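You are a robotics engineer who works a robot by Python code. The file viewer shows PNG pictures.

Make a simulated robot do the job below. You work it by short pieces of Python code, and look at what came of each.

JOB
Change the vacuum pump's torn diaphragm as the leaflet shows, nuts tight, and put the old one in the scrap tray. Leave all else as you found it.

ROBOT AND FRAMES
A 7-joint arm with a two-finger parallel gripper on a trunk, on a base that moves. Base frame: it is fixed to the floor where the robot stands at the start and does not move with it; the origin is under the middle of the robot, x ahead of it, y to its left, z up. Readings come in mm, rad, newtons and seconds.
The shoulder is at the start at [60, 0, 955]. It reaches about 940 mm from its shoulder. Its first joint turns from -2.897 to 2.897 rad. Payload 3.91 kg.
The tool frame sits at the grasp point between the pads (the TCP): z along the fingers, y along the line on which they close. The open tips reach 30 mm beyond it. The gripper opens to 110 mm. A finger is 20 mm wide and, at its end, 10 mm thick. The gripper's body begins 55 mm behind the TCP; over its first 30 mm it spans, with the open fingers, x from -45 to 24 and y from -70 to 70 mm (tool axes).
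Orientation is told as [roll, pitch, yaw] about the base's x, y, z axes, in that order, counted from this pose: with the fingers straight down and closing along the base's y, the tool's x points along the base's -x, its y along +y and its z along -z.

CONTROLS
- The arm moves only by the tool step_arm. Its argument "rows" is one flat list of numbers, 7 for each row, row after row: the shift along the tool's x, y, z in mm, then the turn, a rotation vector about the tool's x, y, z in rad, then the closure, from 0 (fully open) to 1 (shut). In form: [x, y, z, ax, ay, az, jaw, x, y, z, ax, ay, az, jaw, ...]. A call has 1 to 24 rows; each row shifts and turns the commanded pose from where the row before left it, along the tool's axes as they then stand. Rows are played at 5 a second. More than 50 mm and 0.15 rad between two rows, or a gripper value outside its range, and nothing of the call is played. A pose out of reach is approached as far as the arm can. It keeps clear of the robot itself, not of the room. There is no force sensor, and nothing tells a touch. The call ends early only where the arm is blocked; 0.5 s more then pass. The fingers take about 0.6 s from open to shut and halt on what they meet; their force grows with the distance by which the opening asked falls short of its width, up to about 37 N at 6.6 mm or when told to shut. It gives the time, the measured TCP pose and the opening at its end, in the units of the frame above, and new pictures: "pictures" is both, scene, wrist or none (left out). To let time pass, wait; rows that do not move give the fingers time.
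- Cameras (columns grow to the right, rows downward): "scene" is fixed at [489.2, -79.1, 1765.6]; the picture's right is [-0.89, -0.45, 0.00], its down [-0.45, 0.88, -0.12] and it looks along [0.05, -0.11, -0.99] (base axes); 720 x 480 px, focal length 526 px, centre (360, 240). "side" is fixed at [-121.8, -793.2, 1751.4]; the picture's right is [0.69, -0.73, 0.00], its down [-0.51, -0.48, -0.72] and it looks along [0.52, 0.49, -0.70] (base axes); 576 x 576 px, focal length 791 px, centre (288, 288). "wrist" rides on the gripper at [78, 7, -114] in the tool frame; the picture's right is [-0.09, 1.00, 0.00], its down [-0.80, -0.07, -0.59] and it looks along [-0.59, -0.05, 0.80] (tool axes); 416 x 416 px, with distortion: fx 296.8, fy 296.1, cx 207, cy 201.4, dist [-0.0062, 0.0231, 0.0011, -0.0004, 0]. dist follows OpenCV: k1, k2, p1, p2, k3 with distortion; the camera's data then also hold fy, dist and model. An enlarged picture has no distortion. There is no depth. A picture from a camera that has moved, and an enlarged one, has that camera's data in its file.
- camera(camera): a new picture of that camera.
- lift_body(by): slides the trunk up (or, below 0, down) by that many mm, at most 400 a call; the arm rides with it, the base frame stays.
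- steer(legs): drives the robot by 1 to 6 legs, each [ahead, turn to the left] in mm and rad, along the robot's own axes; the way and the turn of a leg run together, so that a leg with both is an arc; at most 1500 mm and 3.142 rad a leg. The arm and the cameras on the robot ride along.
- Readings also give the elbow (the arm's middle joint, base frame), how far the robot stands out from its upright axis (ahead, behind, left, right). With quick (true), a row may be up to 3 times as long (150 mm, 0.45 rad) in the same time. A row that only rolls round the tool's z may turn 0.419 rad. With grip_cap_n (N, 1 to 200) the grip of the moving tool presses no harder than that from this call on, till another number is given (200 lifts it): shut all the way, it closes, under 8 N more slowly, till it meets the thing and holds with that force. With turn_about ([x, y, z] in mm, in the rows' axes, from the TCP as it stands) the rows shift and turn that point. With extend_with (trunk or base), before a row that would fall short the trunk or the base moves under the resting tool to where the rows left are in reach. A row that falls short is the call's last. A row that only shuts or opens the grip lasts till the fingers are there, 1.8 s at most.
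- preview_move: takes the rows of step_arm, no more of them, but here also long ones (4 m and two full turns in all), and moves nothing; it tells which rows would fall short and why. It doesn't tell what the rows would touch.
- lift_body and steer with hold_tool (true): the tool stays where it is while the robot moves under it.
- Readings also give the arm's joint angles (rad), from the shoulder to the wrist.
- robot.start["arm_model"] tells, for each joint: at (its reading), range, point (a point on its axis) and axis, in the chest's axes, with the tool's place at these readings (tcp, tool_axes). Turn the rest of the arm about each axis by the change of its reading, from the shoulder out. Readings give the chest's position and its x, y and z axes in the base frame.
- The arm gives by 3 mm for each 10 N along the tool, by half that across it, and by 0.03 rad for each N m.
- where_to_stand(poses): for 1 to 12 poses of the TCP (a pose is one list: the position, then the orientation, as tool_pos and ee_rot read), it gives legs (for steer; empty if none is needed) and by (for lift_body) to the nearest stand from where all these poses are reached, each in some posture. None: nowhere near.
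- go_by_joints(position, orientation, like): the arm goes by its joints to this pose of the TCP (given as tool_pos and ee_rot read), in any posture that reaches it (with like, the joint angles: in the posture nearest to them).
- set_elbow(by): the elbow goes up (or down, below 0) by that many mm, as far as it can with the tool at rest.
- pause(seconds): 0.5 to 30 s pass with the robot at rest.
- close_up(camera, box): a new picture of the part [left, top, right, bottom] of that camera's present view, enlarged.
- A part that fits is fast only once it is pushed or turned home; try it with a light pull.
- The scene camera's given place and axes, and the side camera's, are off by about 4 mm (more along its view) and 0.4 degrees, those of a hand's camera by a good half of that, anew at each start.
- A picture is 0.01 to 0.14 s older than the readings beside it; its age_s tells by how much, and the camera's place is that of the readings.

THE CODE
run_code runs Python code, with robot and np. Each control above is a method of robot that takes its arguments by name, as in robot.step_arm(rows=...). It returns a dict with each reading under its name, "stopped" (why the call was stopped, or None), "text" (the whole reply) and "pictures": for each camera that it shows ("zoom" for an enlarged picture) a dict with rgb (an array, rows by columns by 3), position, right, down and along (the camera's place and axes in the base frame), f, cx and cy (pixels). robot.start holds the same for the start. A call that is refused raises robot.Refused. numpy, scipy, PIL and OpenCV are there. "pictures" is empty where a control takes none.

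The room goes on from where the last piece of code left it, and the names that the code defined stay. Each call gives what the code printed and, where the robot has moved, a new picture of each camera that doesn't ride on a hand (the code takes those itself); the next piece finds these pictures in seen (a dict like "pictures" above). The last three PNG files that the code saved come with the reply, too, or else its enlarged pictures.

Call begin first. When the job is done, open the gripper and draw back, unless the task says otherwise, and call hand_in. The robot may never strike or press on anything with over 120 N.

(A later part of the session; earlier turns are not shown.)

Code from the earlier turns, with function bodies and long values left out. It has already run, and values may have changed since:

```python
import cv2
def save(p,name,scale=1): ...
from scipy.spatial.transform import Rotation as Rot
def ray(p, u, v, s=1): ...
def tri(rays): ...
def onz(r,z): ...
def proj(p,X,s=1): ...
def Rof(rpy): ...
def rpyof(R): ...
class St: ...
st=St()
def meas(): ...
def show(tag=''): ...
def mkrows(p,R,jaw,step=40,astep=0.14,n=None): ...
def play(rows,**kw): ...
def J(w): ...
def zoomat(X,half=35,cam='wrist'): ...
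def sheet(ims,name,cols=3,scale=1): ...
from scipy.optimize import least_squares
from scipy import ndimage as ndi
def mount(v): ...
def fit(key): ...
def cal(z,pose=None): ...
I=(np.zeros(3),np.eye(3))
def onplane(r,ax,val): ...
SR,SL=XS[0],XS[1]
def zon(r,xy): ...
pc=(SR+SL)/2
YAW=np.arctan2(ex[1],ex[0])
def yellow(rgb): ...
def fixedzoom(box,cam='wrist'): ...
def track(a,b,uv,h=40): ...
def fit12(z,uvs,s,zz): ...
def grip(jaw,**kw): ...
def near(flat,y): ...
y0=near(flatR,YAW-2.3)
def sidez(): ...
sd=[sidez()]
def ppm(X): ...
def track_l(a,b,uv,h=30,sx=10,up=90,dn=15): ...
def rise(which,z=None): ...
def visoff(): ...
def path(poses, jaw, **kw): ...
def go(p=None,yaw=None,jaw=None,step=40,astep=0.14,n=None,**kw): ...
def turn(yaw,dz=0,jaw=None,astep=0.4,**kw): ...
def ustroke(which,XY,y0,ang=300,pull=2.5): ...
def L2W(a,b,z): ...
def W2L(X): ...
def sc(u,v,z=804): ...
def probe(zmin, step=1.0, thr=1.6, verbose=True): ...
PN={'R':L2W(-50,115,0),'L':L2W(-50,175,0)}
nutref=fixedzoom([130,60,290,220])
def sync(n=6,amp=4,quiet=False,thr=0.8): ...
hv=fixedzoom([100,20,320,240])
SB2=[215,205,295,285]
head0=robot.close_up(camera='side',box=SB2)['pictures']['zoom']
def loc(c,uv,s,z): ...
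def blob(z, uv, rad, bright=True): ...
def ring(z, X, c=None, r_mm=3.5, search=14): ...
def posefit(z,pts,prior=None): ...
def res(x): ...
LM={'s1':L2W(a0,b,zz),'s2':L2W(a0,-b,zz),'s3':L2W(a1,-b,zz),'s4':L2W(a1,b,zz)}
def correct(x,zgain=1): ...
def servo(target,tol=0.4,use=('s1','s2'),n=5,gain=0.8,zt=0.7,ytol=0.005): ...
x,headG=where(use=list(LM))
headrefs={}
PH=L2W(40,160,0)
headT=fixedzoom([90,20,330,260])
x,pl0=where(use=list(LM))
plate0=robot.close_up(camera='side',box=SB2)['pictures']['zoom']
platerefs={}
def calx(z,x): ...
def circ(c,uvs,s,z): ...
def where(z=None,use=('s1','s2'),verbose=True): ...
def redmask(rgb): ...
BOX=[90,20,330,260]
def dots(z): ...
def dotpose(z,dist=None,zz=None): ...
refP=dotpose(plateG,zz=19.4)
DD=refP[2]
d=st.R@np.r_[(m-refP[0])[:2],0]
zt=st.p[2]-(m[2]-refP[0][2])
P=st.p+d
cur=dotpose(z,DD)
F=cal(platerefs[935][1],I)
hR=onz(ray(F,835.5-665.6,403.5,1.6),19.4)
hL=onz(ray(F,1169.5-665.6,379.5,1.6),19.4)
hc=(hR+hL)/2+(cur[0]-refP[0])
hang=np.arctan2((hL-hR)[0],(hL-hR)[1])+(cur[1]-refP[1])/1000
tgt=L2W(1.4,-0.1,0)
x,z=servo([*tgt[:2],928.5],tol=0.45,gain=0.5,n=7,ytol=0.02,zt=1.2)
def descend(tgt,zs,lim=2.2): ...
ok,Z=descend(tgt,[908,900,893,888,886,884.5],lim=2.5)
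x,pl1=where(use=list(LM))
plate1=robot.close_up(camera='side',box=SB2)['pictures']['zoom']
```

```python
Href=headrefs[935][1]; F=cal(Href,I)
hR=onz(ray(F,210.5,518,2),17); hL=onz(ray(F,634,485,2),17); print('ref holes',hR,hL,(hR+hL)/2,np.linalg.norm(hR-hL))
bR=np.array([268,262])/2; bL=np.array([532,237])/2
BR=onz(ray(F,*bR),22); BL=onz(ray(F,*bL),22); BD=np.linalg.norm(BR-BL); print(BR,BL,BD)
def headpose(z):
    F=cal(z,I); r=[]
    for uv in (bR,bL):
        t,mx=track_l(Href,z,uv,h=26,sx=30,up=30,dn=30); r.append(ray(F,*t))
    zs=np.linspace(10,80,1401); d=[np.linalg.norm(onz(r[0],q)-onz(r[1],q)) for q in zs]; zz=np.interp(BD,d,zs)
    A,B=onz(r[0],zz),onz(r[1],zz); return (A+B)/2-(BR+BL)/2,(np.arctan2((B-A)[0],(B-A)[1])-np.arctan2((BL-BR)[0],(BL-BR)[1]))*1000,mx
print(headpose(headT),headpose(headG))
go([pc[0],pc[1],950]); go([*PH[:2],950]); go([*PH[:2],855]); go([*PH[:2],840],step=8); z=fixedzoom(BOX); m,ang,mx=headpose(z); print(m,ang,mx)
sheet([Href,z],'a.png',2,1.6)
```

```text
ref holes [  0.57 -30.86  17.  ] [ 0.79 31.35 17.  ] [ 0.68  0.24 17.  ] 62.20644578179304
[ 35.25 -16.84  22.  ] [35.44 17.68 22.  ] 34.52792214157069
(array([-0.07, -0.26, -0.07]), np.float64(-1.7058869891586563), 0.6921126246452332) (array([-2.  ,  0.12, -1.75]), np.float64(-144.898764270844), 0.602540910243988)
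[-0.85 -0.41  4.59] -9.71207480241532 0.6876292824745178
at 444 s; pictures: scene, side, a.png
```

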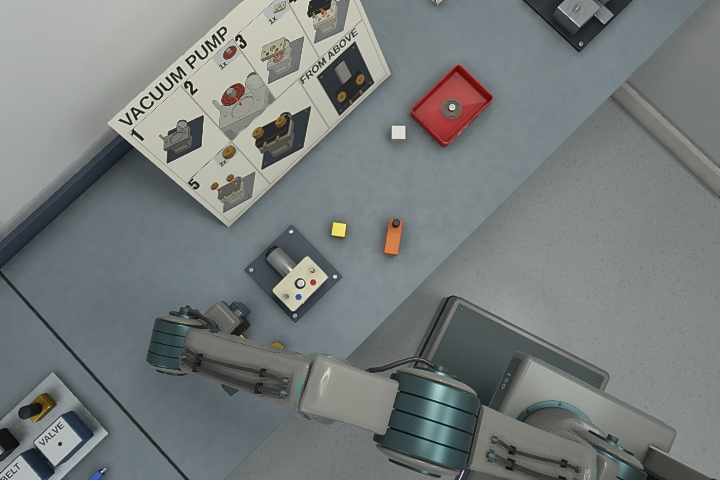

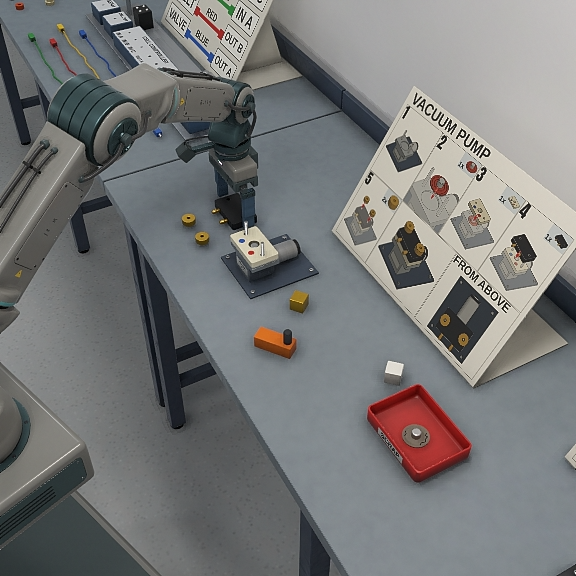

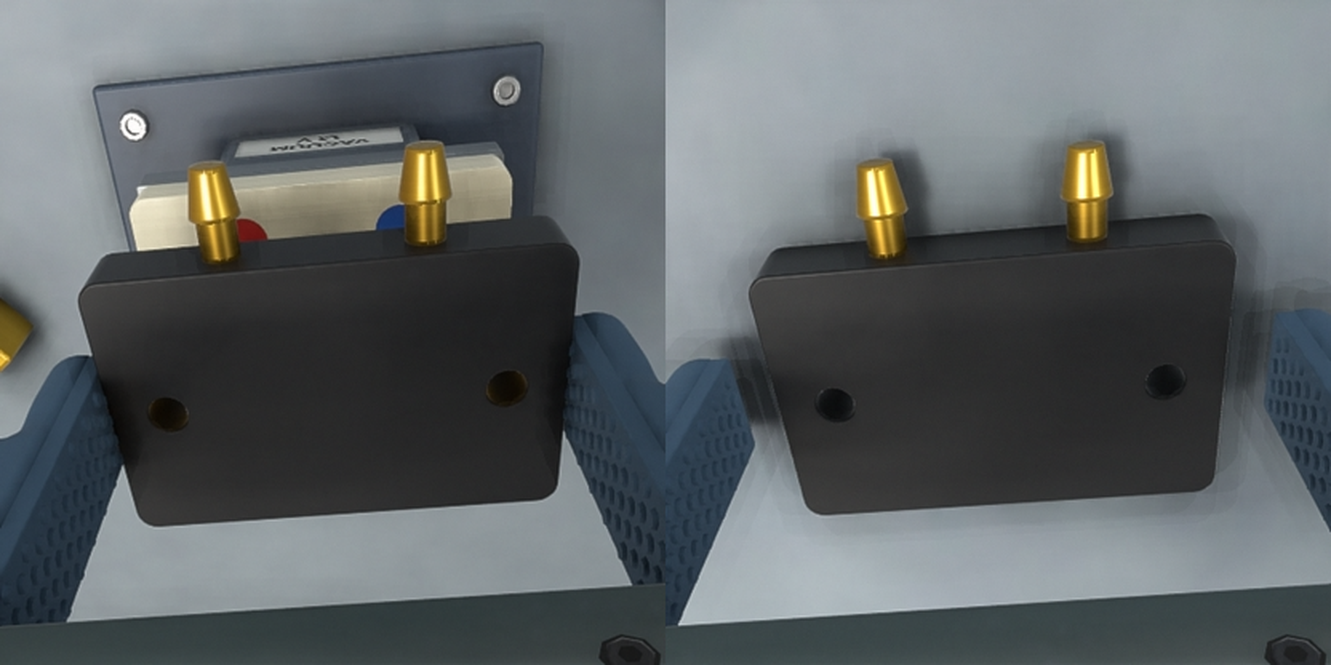

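```python
def barbs(z):
    m=ndi.binary_fill_holes(ndi.binary_closing(yellow(z['rgb'])&(z['rgb'][...,0]>50),iterations=2)); out=[]
    l,n=ndi.label(m)
    for uv in (bR,bL):
        cs=[(np.hypot(*(np.array(ndi.center_of_mass(l==k)[::-1])-uv)),k) for k in range(1,n+1) if (l==k).sum()>500]
        out.append(np.array(ndi.center_of_mass(l==min(cs)[1])[::-1]))
    return out
P=st.p+st.R@np.r_[m[:2],0]*0.7
go([*P[:2],834.6],step=3); grip(1); show(); go(st.p+[0,0,10],step=4); z=fixedzoom(BOX)
print(barbs(Href),barbs(headT),barbs(z))
for uv in [(105,259),(317,242.5),(60,185),(355,160),(95,320),(340,305)]: print(uv,track_l(headT,z,uv,h=16,sx=8,up=8,dn=8),track_l(Href,z,uv,h=16,sx=8,up=8,dn=8))
save(z,'a.png',2); headG2=z
```

```text
t 446.2 pos [678.6  85.5 834. ] rot [-0.002, -0.002, -0.314] w 82.8 cmd [678.38  84.3  834.64] q [ 0.02  0.84  0.27  1.29 -0.23  1.04  0.6 ] stop None
[array([133.09, 132.96]), array([265.22, 121.42])] [array([132.66, 133.23]), array([265.03, 121.87])] [array([133.44, 136.81]), array([266.53, 125.69])]
(105, 259) (array([105.05, 262.43], dtype=float32), 0.9541170001029968) (array([104.94, 262.94], dtype=float32), 0.973074734210968)
(317, 242.5) (array([317.98, 247.04], dtype=float32), 0.9805029034614563) (array([317.77, 247.49], dtype=float32), 0.9617294073104858)
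(60, 185) (array([ 60.2 , 188.28], dtype=float32), 0.9875036478042603) (array([ 59.68, 188.34], dtype=float32), 0.9747966527938843)
(355, 160) (array([356.75, 165.02], dtype=float32), 0.9886235594749451) (array([356.34, 165.  ], dtype=float32), 0.9812467694282532)
(95, 320) (array([ 94.72, 323.16], dtype=float32), 0.9954993724822998) (array([ 94.02, 323.29], dtype=float32), 0.9893909096717834)
(340, 305) (array([340.99, 309.04], dtype=float32), 0.9932634234428406) (array([340.97, 309.35], dtype=float32), 0.9755253791809082)
at 447 s; pictures: scene, side, a.png
```

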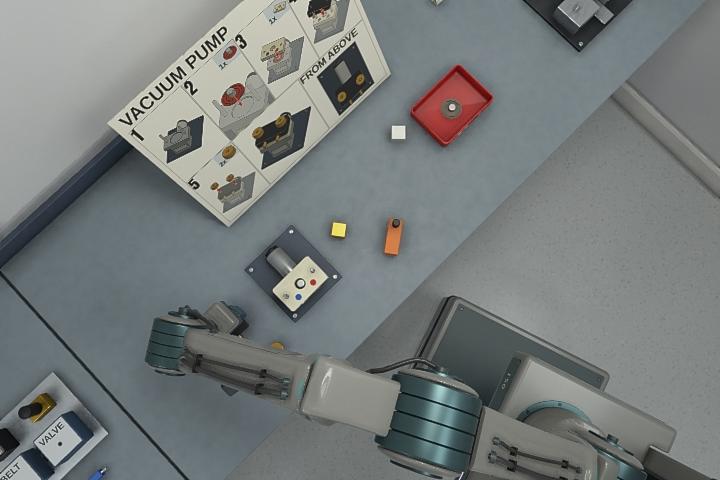

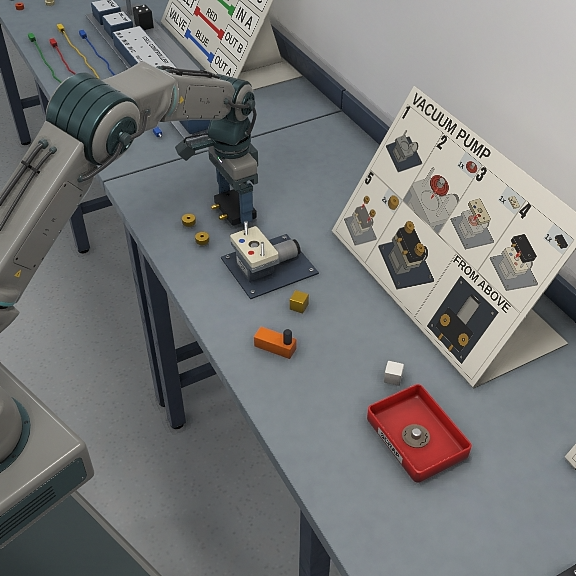

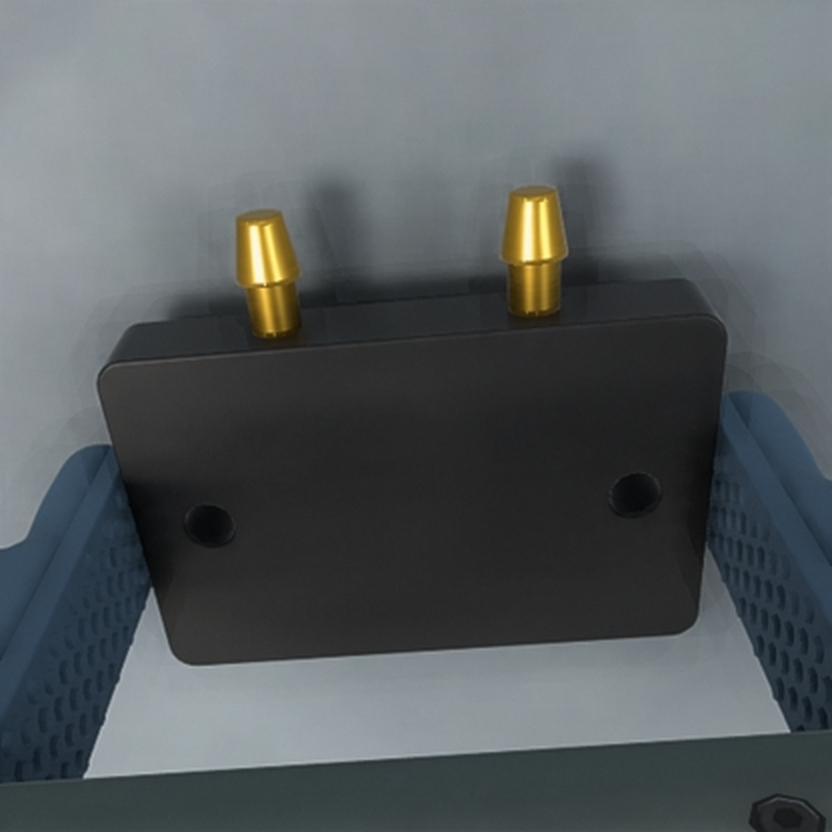

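```python
F=cal(Href,I); pts=[]
for uv in [(105,259),(317,242.5),(60,185),(355,160),(95,320),(340,305)]:
    pts.append((onz(ray(F,*uv),17),track_l(Href,headG2,uv,h=16,sx=8,up=8,dn=8)[0]))
for a_,b_ in zip(barbs(Href),barbs(headG2)): pts.append((onz(ray(F,*a_),24),b_))
s=least_squares(lambda x: np.concatenate([proj(F,Rot.from_rotvec([0,0,x[3]]).apply(X)+x[:3])-uv for X,uv in pts]),np.zeros(4)); print(s.x[:3],s.x[3]*1000,s.fun)
hc=(hR+hL)/2+s.x[:3]; print(hc)
tgt=pc-Rof([0,0,YAW])@np.r_[hc[:2]-[0.25,0],0]; print(W2L(tgt))
go([*st.p[:2],955],step=30); go([*tgt[:2],955],step=30); go([*tgt[:2],935],step=10); where(); go([*tgt[:2],928.5],step=4)
x,z=servo([*tgt[:2],928.5],tol=0.45,gain=0.5,n=7,ytol=0.02,zt=1.2)
ok,Z=descend(tgt,[924.5,922,919,915,910])
save(Z,'a.png',2); save(robot.close_up(camera='side',box=SB2)['pictures']['zoom'],'b.png',1.5)
```

```text
[-0.63  0.03 -1.37] 4.76297966267419 [-0.23 -0.18  0.04 -0.32  0.1   0.21  0.17 -0.09  0.31  0.39 -0.5   0.3
  0.12 -0.23 -0.06 -0.01]
[ 0.06  0.27 15.63]
[ -0.19  -0.27 894.08]
  off(a,b,z) [ 0.08 -0.14 -0.61] yaw mrad 4.5 err 0.03 2
  off(a,b,z) [ 0.06  0.66 -0.31] yaw mrad 2.8 err 0.02 2
  off(a,b,z) [-0.46 -0.15  0.38] yaw mrad 5.4 err 0.02 2
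  off(a,b,z) [ 0.28  0.07 -0.27] yaw mrad 3.3 err 0.01 2
924.5  off(a,b,z) [ 0.27  0.3  -0.28] yaw mrad 4.0 err 0.01 2
922  off(a,b,z) [-0.25 -0.29 -0.03] yaw mrad 4.4 err 0.0 2
919  off(a,b,z) [0.74 0.53 0.13] yaw mrad 2.9 err 0.01 2
915  off(a,b,z) [0.27 0.08 0.3 ] yaw mrad 4.5 err 0.01 2
910  off(a,b,z) [0.42 0.32 0.66] yaw mrad 4.4 err 0.03 2
at 460 s; pictures: scene, side, a.png, b.png
```

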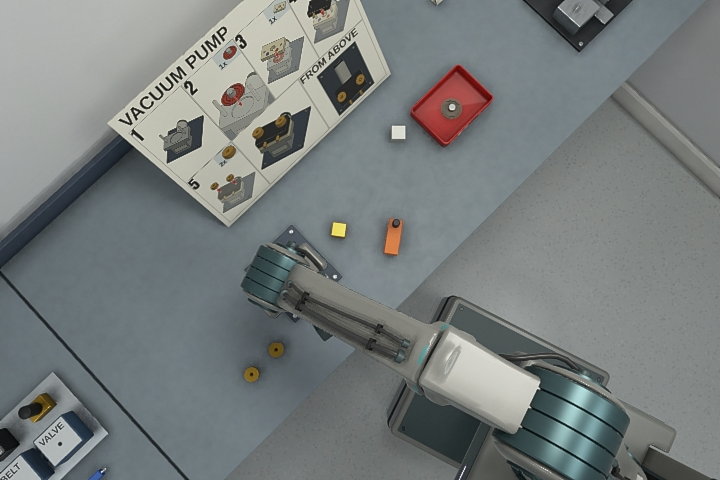

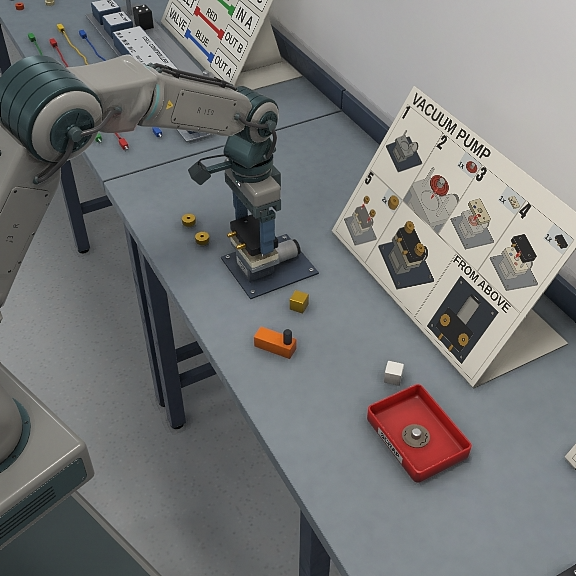

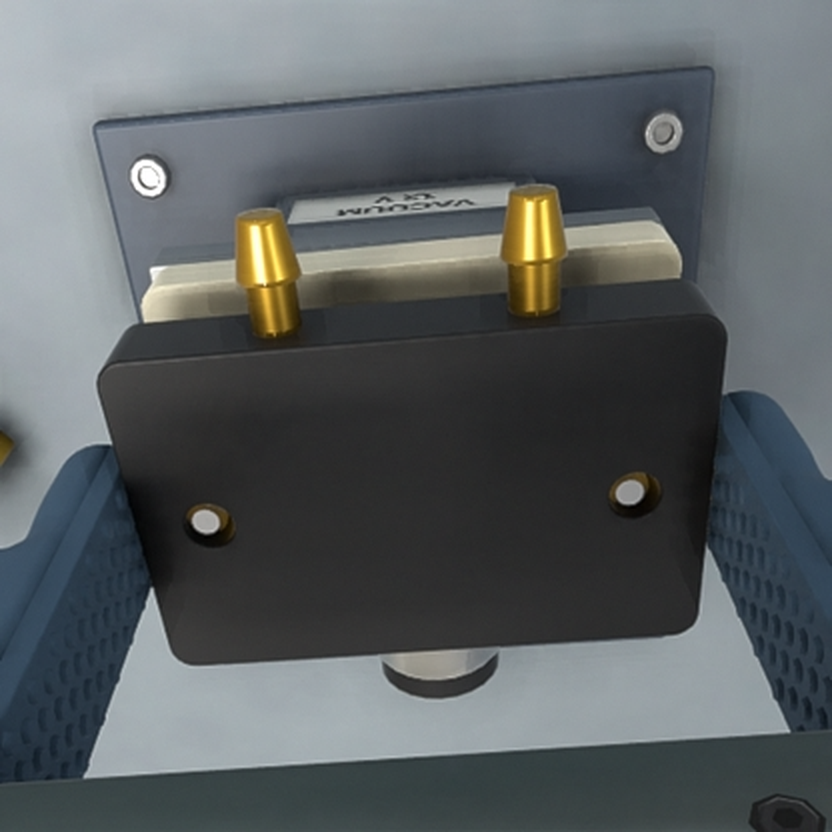

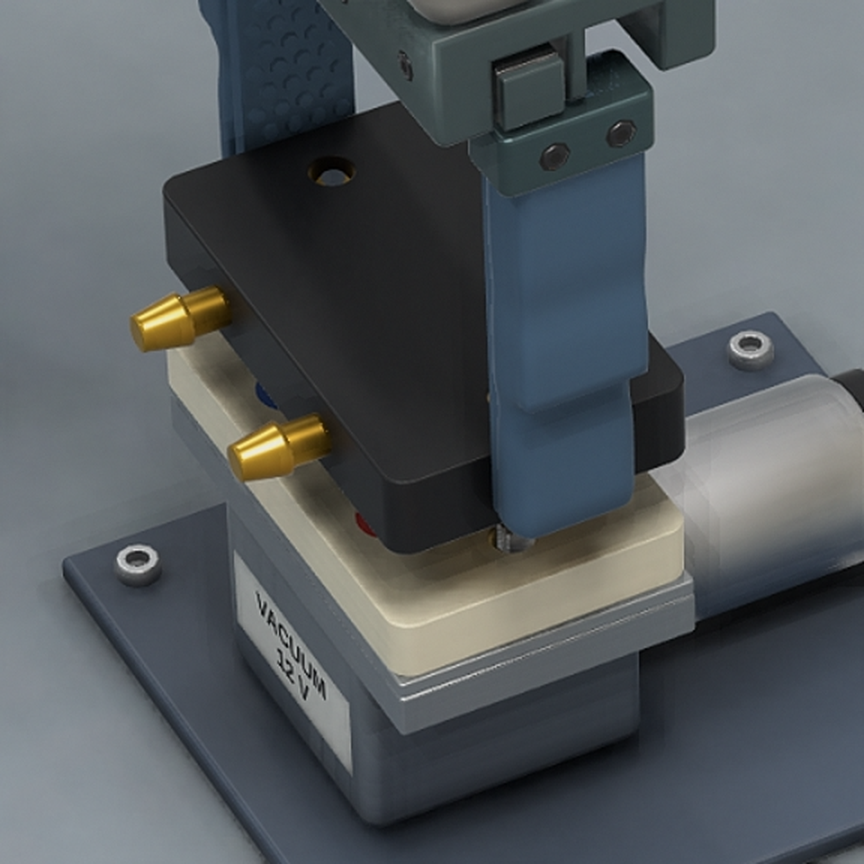

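```python
ok,Z=descend(tgt,[903,898,896,894.3],lim=2.5)
go([*tgt[:2],895.6],n=1); grip(J(100)); go([pc[0],pc[1],930],step=10); grip(0); x,_=where(use=list(LM)); hv1=fixedzoom([100,20,320,240])
head1=robot.close_up(camera='side',box=SB2)['pictures']['zoom']
print([track(head0,head1,uv,26)-uv for uv in [(120,262),(185,347),(268,410),(292,115)]])
sheet([hv,hv1],'a.png',2,1.6); sheet([head0,head1],'b.png',2,1.2)
go([pc[0],pc[1],950]); grip(J(40)); go([*PN['R'][:2],950]); go([*PN['R'][:2],860]); nr=fixedzoom([130,60,290,220]); save(nr,'c.png',2)
```

```text
903  off(a,b,z) [0.44 0.05 0.4 ] yaw mrad 3.6 err 0.02 2
898  off(a,b,z) [ 0.58  0.19 -0.2 ] yaw mrad 3.8 err 0.01 2
896  off(a,b,z) [0.78 0.2  0.39] yaw mrad 4.4 err 0.02 2
894.3  off(a,b,z) [0.52 0.53 2.1 ] yaw mrad 4.4 err 0.1 2
  off(a,b,z) [ 1.07  1.05 -0.47] yaw mrad 5.4 err 0.49 4
[array([-0.9 , -1.84]), array([-0.71, -1.9 ]), array([-0.55, -2.36]), array([-1.31, -2.04])]
at 473 s; pictures: scene, side, a.png, b.png, c.png
```

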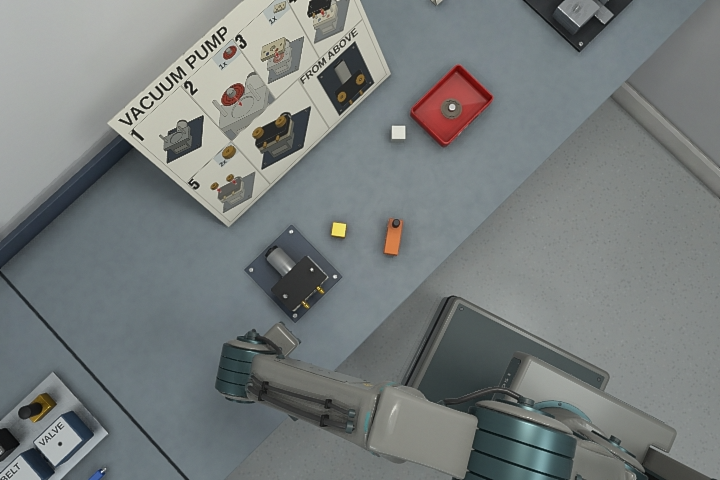

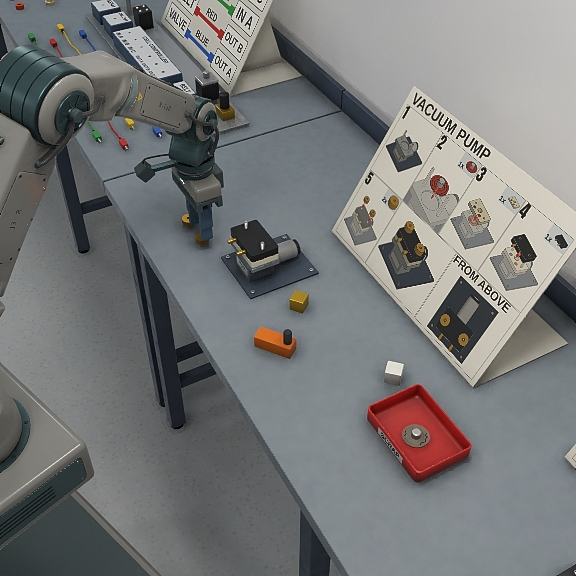

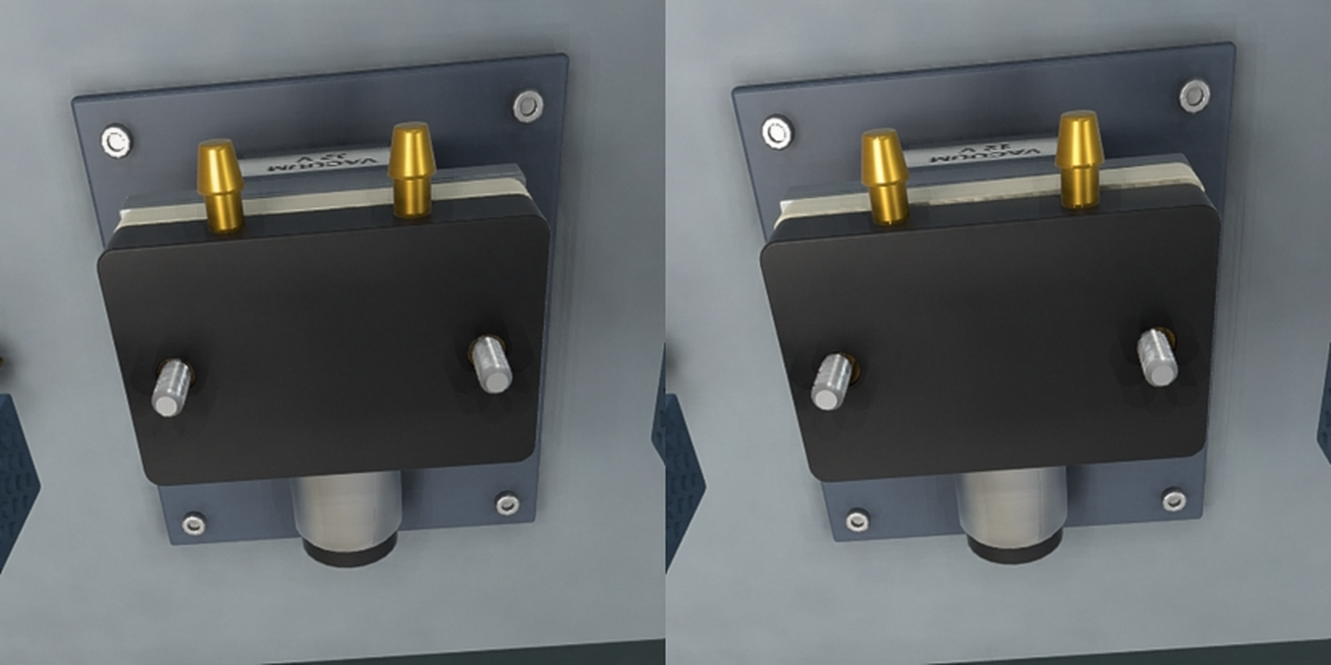

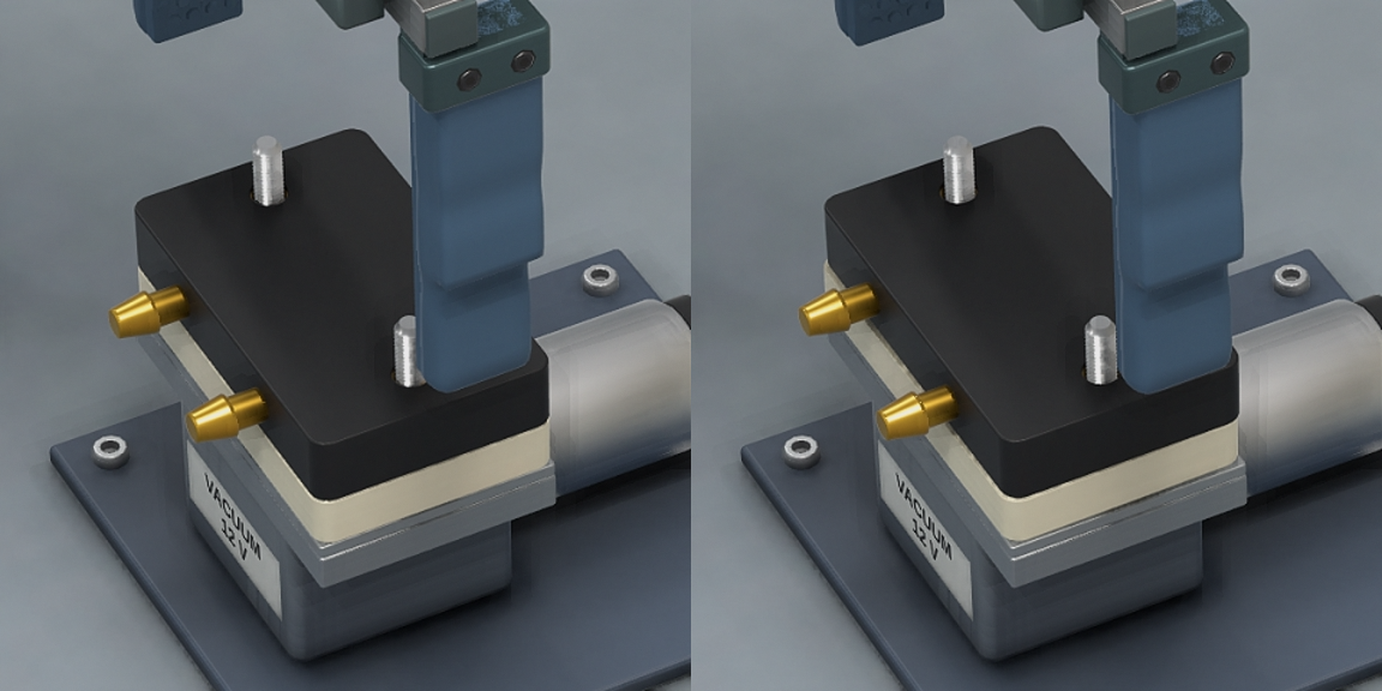

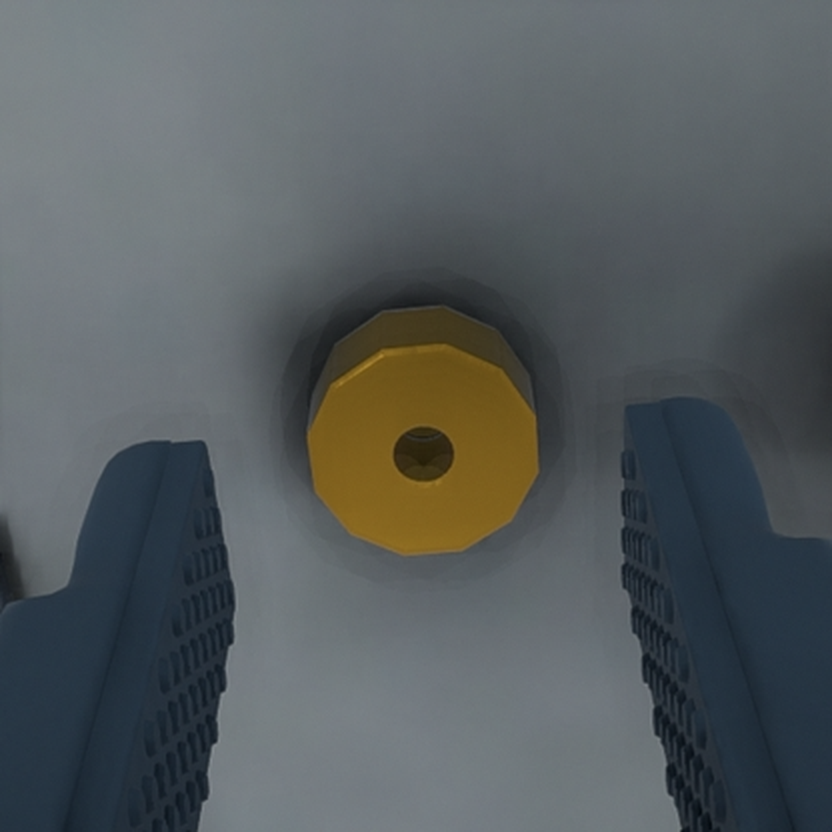

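```python
NB=[130,60,290,220]
F=cal(nr,I); m=onz(ray(F,423.5,454,2),860-819.3); print(m)
print('when on stud',onz(ray(cal(nutref,I),422,566,2),13.5))
P=st.p+st.R@np.r_[m[:2]-[0,0.2],0]
go([*P[:2],842],step=8); go([*P[:2],833],step=3); a=fixedzoom(NB); save(a,'a.png',2); show()
def hole(z,uv0):
    # dark bore of a nut near uv0: centre of the region unlike the top face
    g=cv2.GaussianBlur(z['rgb'][...,0].astype(np.float32),(0,0),0.8); F=cal(z,I); X=onz(ray(F,*uv0),13.5); a=np.linspace(0,2*np.pi,48,endpoint=False)
    Pp=np.array([proj(F,X+3.25*np.array([np.cos(t),np.sin(t),0])) for t in a])-uv0
    def score(p):
        i=ndi.map_coordinates(g,(Pp[:,::-1]*0.88+p[::-1]).T,order=1); o=ndi.map_coordinates(g,(Pp[:,::-1]*1.12+p[::-1]).T,order=1); return np.mean(np.clip(o-i,-20,40))
    uv=np.array(uv0,float); best=max((score(uv+[i,j]),i,j) for i in range(-16,17) for j in range(-16,17)); p=uv+best[1:]
    b=max((score(p+[i*.25,j*.25]),i,j) for i in range(-4,5) for j in range(-4,5)); p=p+np.array(b[1:])*.25
    return p,onz(ray(F,*p),13.5),b[0]
print(hole(nutref,(211,283)),hole(a,(211,283)))
```

```text
[-1.42  0.43 40.7 ]
when on stud [ 0.28  0.25 13.5 ]
 t 475.0 pos [579.   70.3 832.3] rot [-0.001, 0.0, -0.314] w 39.8 cmd [579.67  70.14 833.02] q [ 0.07  0.61  0.28  1.73 -0.22  0.83  0.62] stop None
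(array([211.25, 287.25]), array([-0.72,  0.27, 13.5 ]), np.float32(40.0)) (array([205.75, 279.5 ]), array([ 1.08, -0.65, 13.5 ]), np.float32(40.0))
at 475 s; pictures: scene, side, a.png
```

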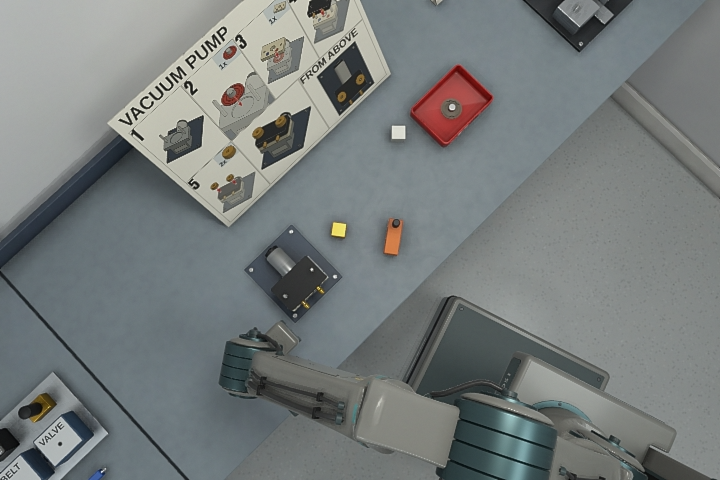

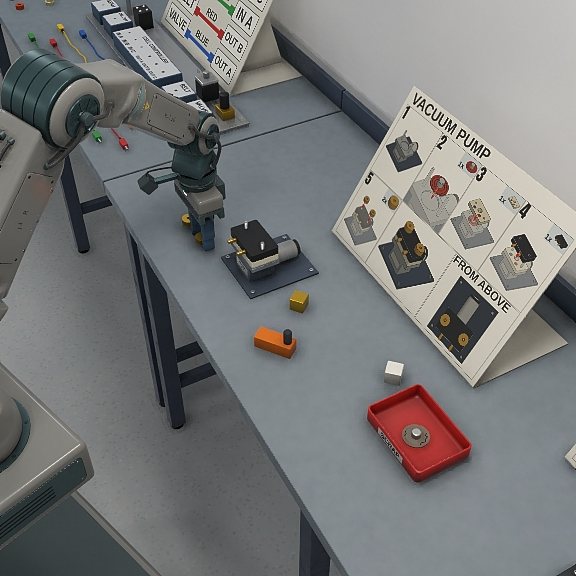

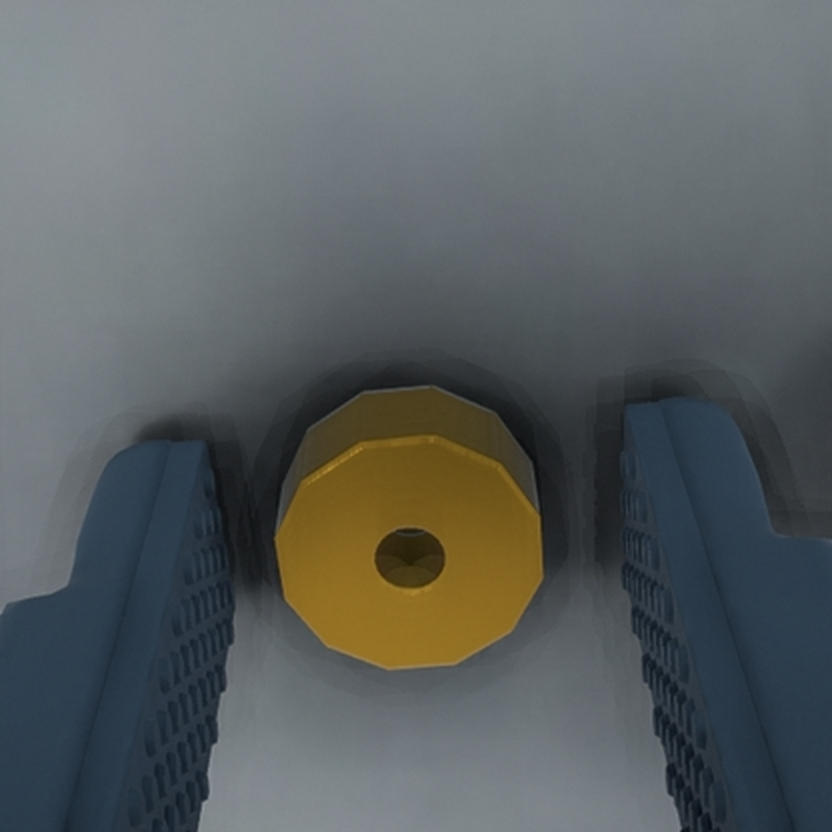

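```python
def hole(z,uv0,zz=13.5):
    g=cv2.GaussianBlur(z['rgb'][...,0].astype(np.float32),(0,0),0.8); F=cal(z,I); X=onz(ray(F,*uv0),13.5); a=np.linspace(0,2*np.pi,48,endpoint=False)
    Pp=np.array([proj(F,X+3.25*np.array([np.cos(t),np.sin(t),0])) for t in a])-uv0
    def score(p):
        i=ndi.map_coordinates(g,(Pp[:,::-1]*0.92+p[::-1]).T,order=1); o=ndi.map_coordinates(g,(Pp[:,::-1]*1.08+p[::-1]).T,order=1); return np.mean(o-i)
    uv=np.array(uv0,float); best=max((score(uv+[i,j]),i,j) for i in range(-16,17) for j in range(-16,17)); p=uv+best[1:]
    b=max((score(p+[i*.25,j*.25]),i,j) for i in range(-4,5) for j in range(-4,5)); p=p+np.array(b[1:])*.25
    return p,onz(ray(F,*p),zz),float(b[0])
def centre_nut(n=5):
    for i in range(n):
        a=fixedzoom(NB); p,m,s_=hole(a,(211,283)); print(p,m,round(s_),st.r['tool_pos'][2])
        e=m[:2]-[0.1,0.25]
        if abs(e[0])<0.4 and abs(e[1])<0.9: break
        go(st.p+st.R@np.r_[e*0.6,0],n=1); st.r=robot.pause(seconds=0.5)
centre_nut(); grip(1); show(); go(st.p+[0,0,10],step=4); a=fixedzoom(NB); print(hole(a,(211,283))); save(a,'a.png',2)
```

```text
[204.5 279. ] [ 1.21 -0.88 13.5 ] 53 832.3
[208.25 283.  ] [ 0.27 -0.23 13.5 ] 58 831.6
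 t 476.9 pos [579.7  70.8 831.5] rot [-0.001, 0.0, -0.314] w 24.5 cmd [578.78  69.69 833.02] q [ 0.07  0.61  0.28  1.74 -0.22  0.83  0.62] stop None
(array([210.5, 283. ]), array([ 0.23,  0.2 , 13.5 ]), 58.24864196777344)
at 478 s; pictures: scene, side, a.png
```

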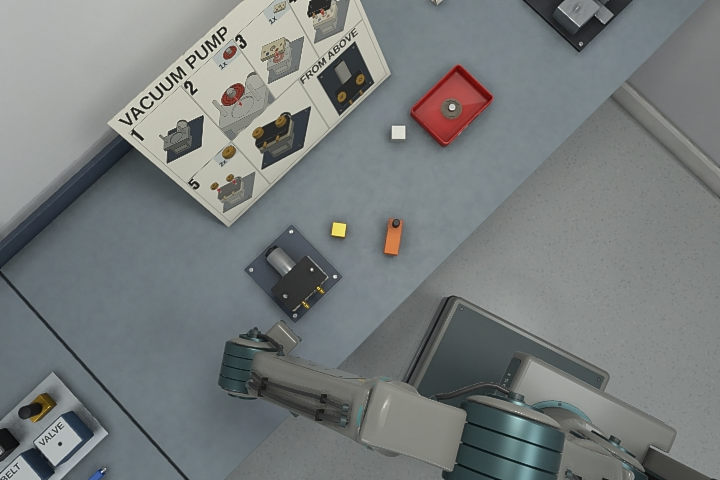

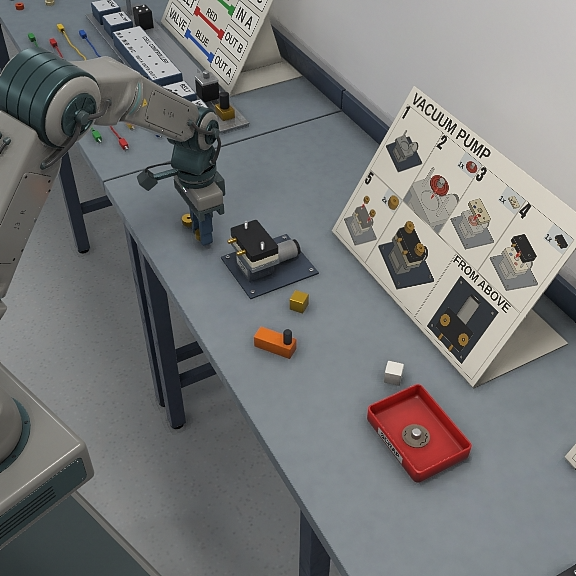

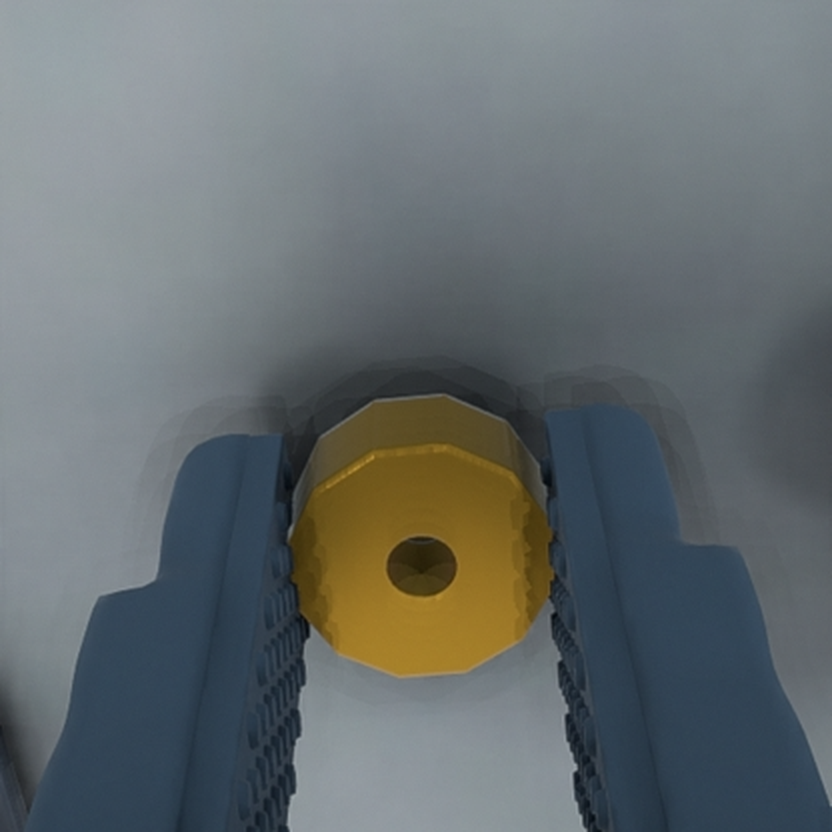

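```python
BOX=[120,10,360,250]
tgt=SR-Rof([0,0,YAW])@np.array([0.3,0.2,0])
go([*st.p[:2],950],step=30); go([*tgt[:2],950],step=30); go([*tgt[:2],932],step=8); where(); go([*tgt[:2],926.5],step=3)
x,z=servo([*tgt[:2],926.5],tol=0.4,gain=0.5,n=7,ytol=0.03,zt=1.2); s0=sidez()
ok,Z=descend(tgt,[923,921,919,917,915,913.5,912],lim=1.8)
save(Z,'a.png',2); sheet([s0,sidez()],'b.png',2,1.2)
```

```text
off(a,b,z) [ 0.18  0.03 -0.14] yaw mrad 2.4 err 0.01 2
  off(a,b,z) [ 0.41 -0.26  0.51] yaw mrad 1.9 err 0.03 2
  off(a,b,z) [ 0.32 -0.27 -0.1 ] yaw mrad 2.8 err 0.0 2
  off(a,b,z) [ 0.31 -0.13  0.02] yaw mrad -4.6 err 0.0 2
923  off(a,b,z) [-0.07  0.64 -0.08] yaw mrad -3.7 err 0.0 2
921  off(a,b,z) [0.3  0.29 0.03] yaw mrad -2.7 err 0.0 2
919  off(a,b,z) [0.3  0.25 0.28] yaw mrad -5.0 err 0.01 2
917  off(a,b,z) [0.34 0.3  0.03] yaw mrad -6.2 err 0.0 2
915  off(a,b,z) [ 0.33  0.02 -0.38] yaw mrad -7.8 err 0.02 2
913.5  off(a,b,z) [ 0.31 -0.35  0.67] yaw mrad -5.6 err 0.03 2
912  off(a,b,z) [ 0.27 -0.3   2.04] yaw mrad -5.4 err 0.1 2
caught
at 492 s; pictures: scene, side, a.png, b.png
```

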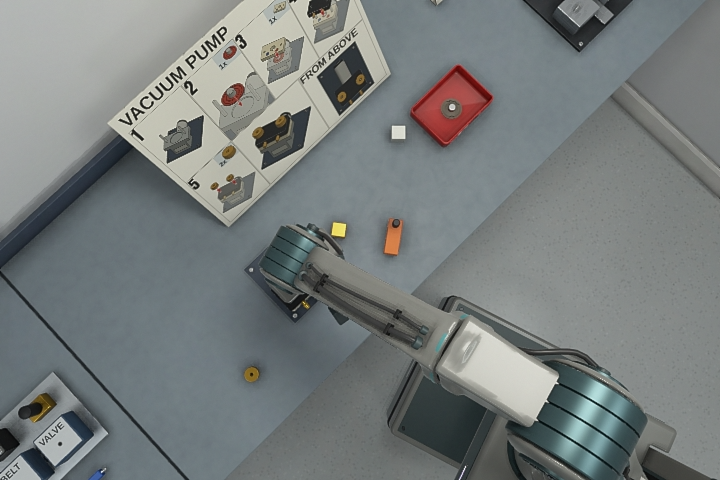

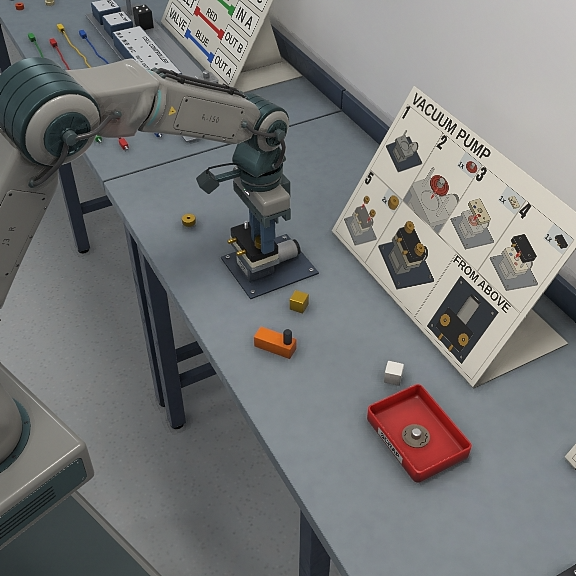

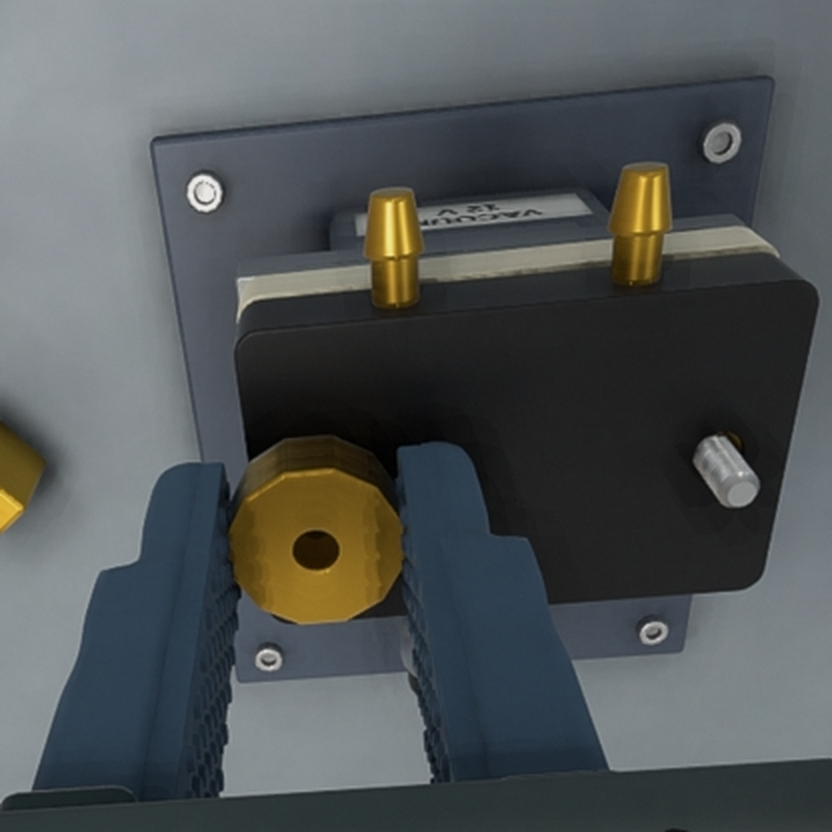

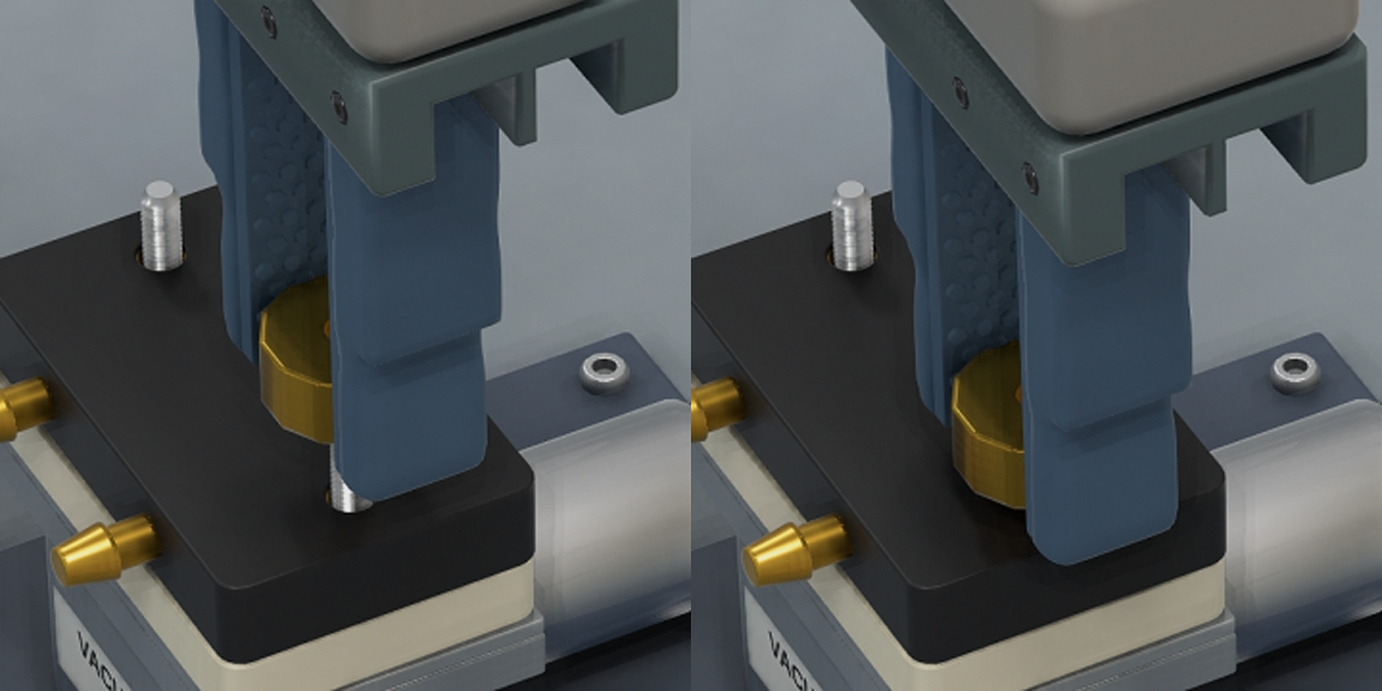

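```python
y1=y0+np.radians(300)
go([*st.p[:2],912.8],n=1); turn(y0,dz=-0.4); print(st.r['width'],st.r['tool_pos'],st.r['ee_rot'])
grip(J(38)); print(rise('R'))
def tstroke(which,XY,ang=300,press=0.5):
    h=rise(which)[0]
    turn(y0+np.radians(ang)); go([XY[0],XY[1],910+h],n=1); grip(1); w=st.r['width']
    turn(y0,dz=-ang/360.-press); w2=st.r['width']; ye=st.r['ee_rot'][2]-y0
    grip(J(38)); r=rise(which); print('from',h,'w',w,w2,'yaw lag',round(ye,3),'->',r,st.r['tool_pos']); return r[0]
h=tstroke('R',SR); h=tstroke('R',SR)
save(sd[-1],'a.png',1.5); save(fixedzoom(NB),'b.png',2)
```

```text
24.5 [578.6, -85.6, 914.1] [-0.001, -0.004, -2.675]
(np.float64(3.52), np.float64(-0.2), 0.98)
from 3.52 w 24.5 24.5 yaw lag -0.002 -> (np.float64(2.7), np.float64(-0.0), 0.97) [579.8, -84.4, 912.7]
from 2.7 w 24.1 24.1 yaw lag -0.006 -> (np.float64(1.85), np.float64(0.0), 0.97) [580.4, -84.7, 910.2]
at 524 s; pictures: scene, side, a.png, b.png
```

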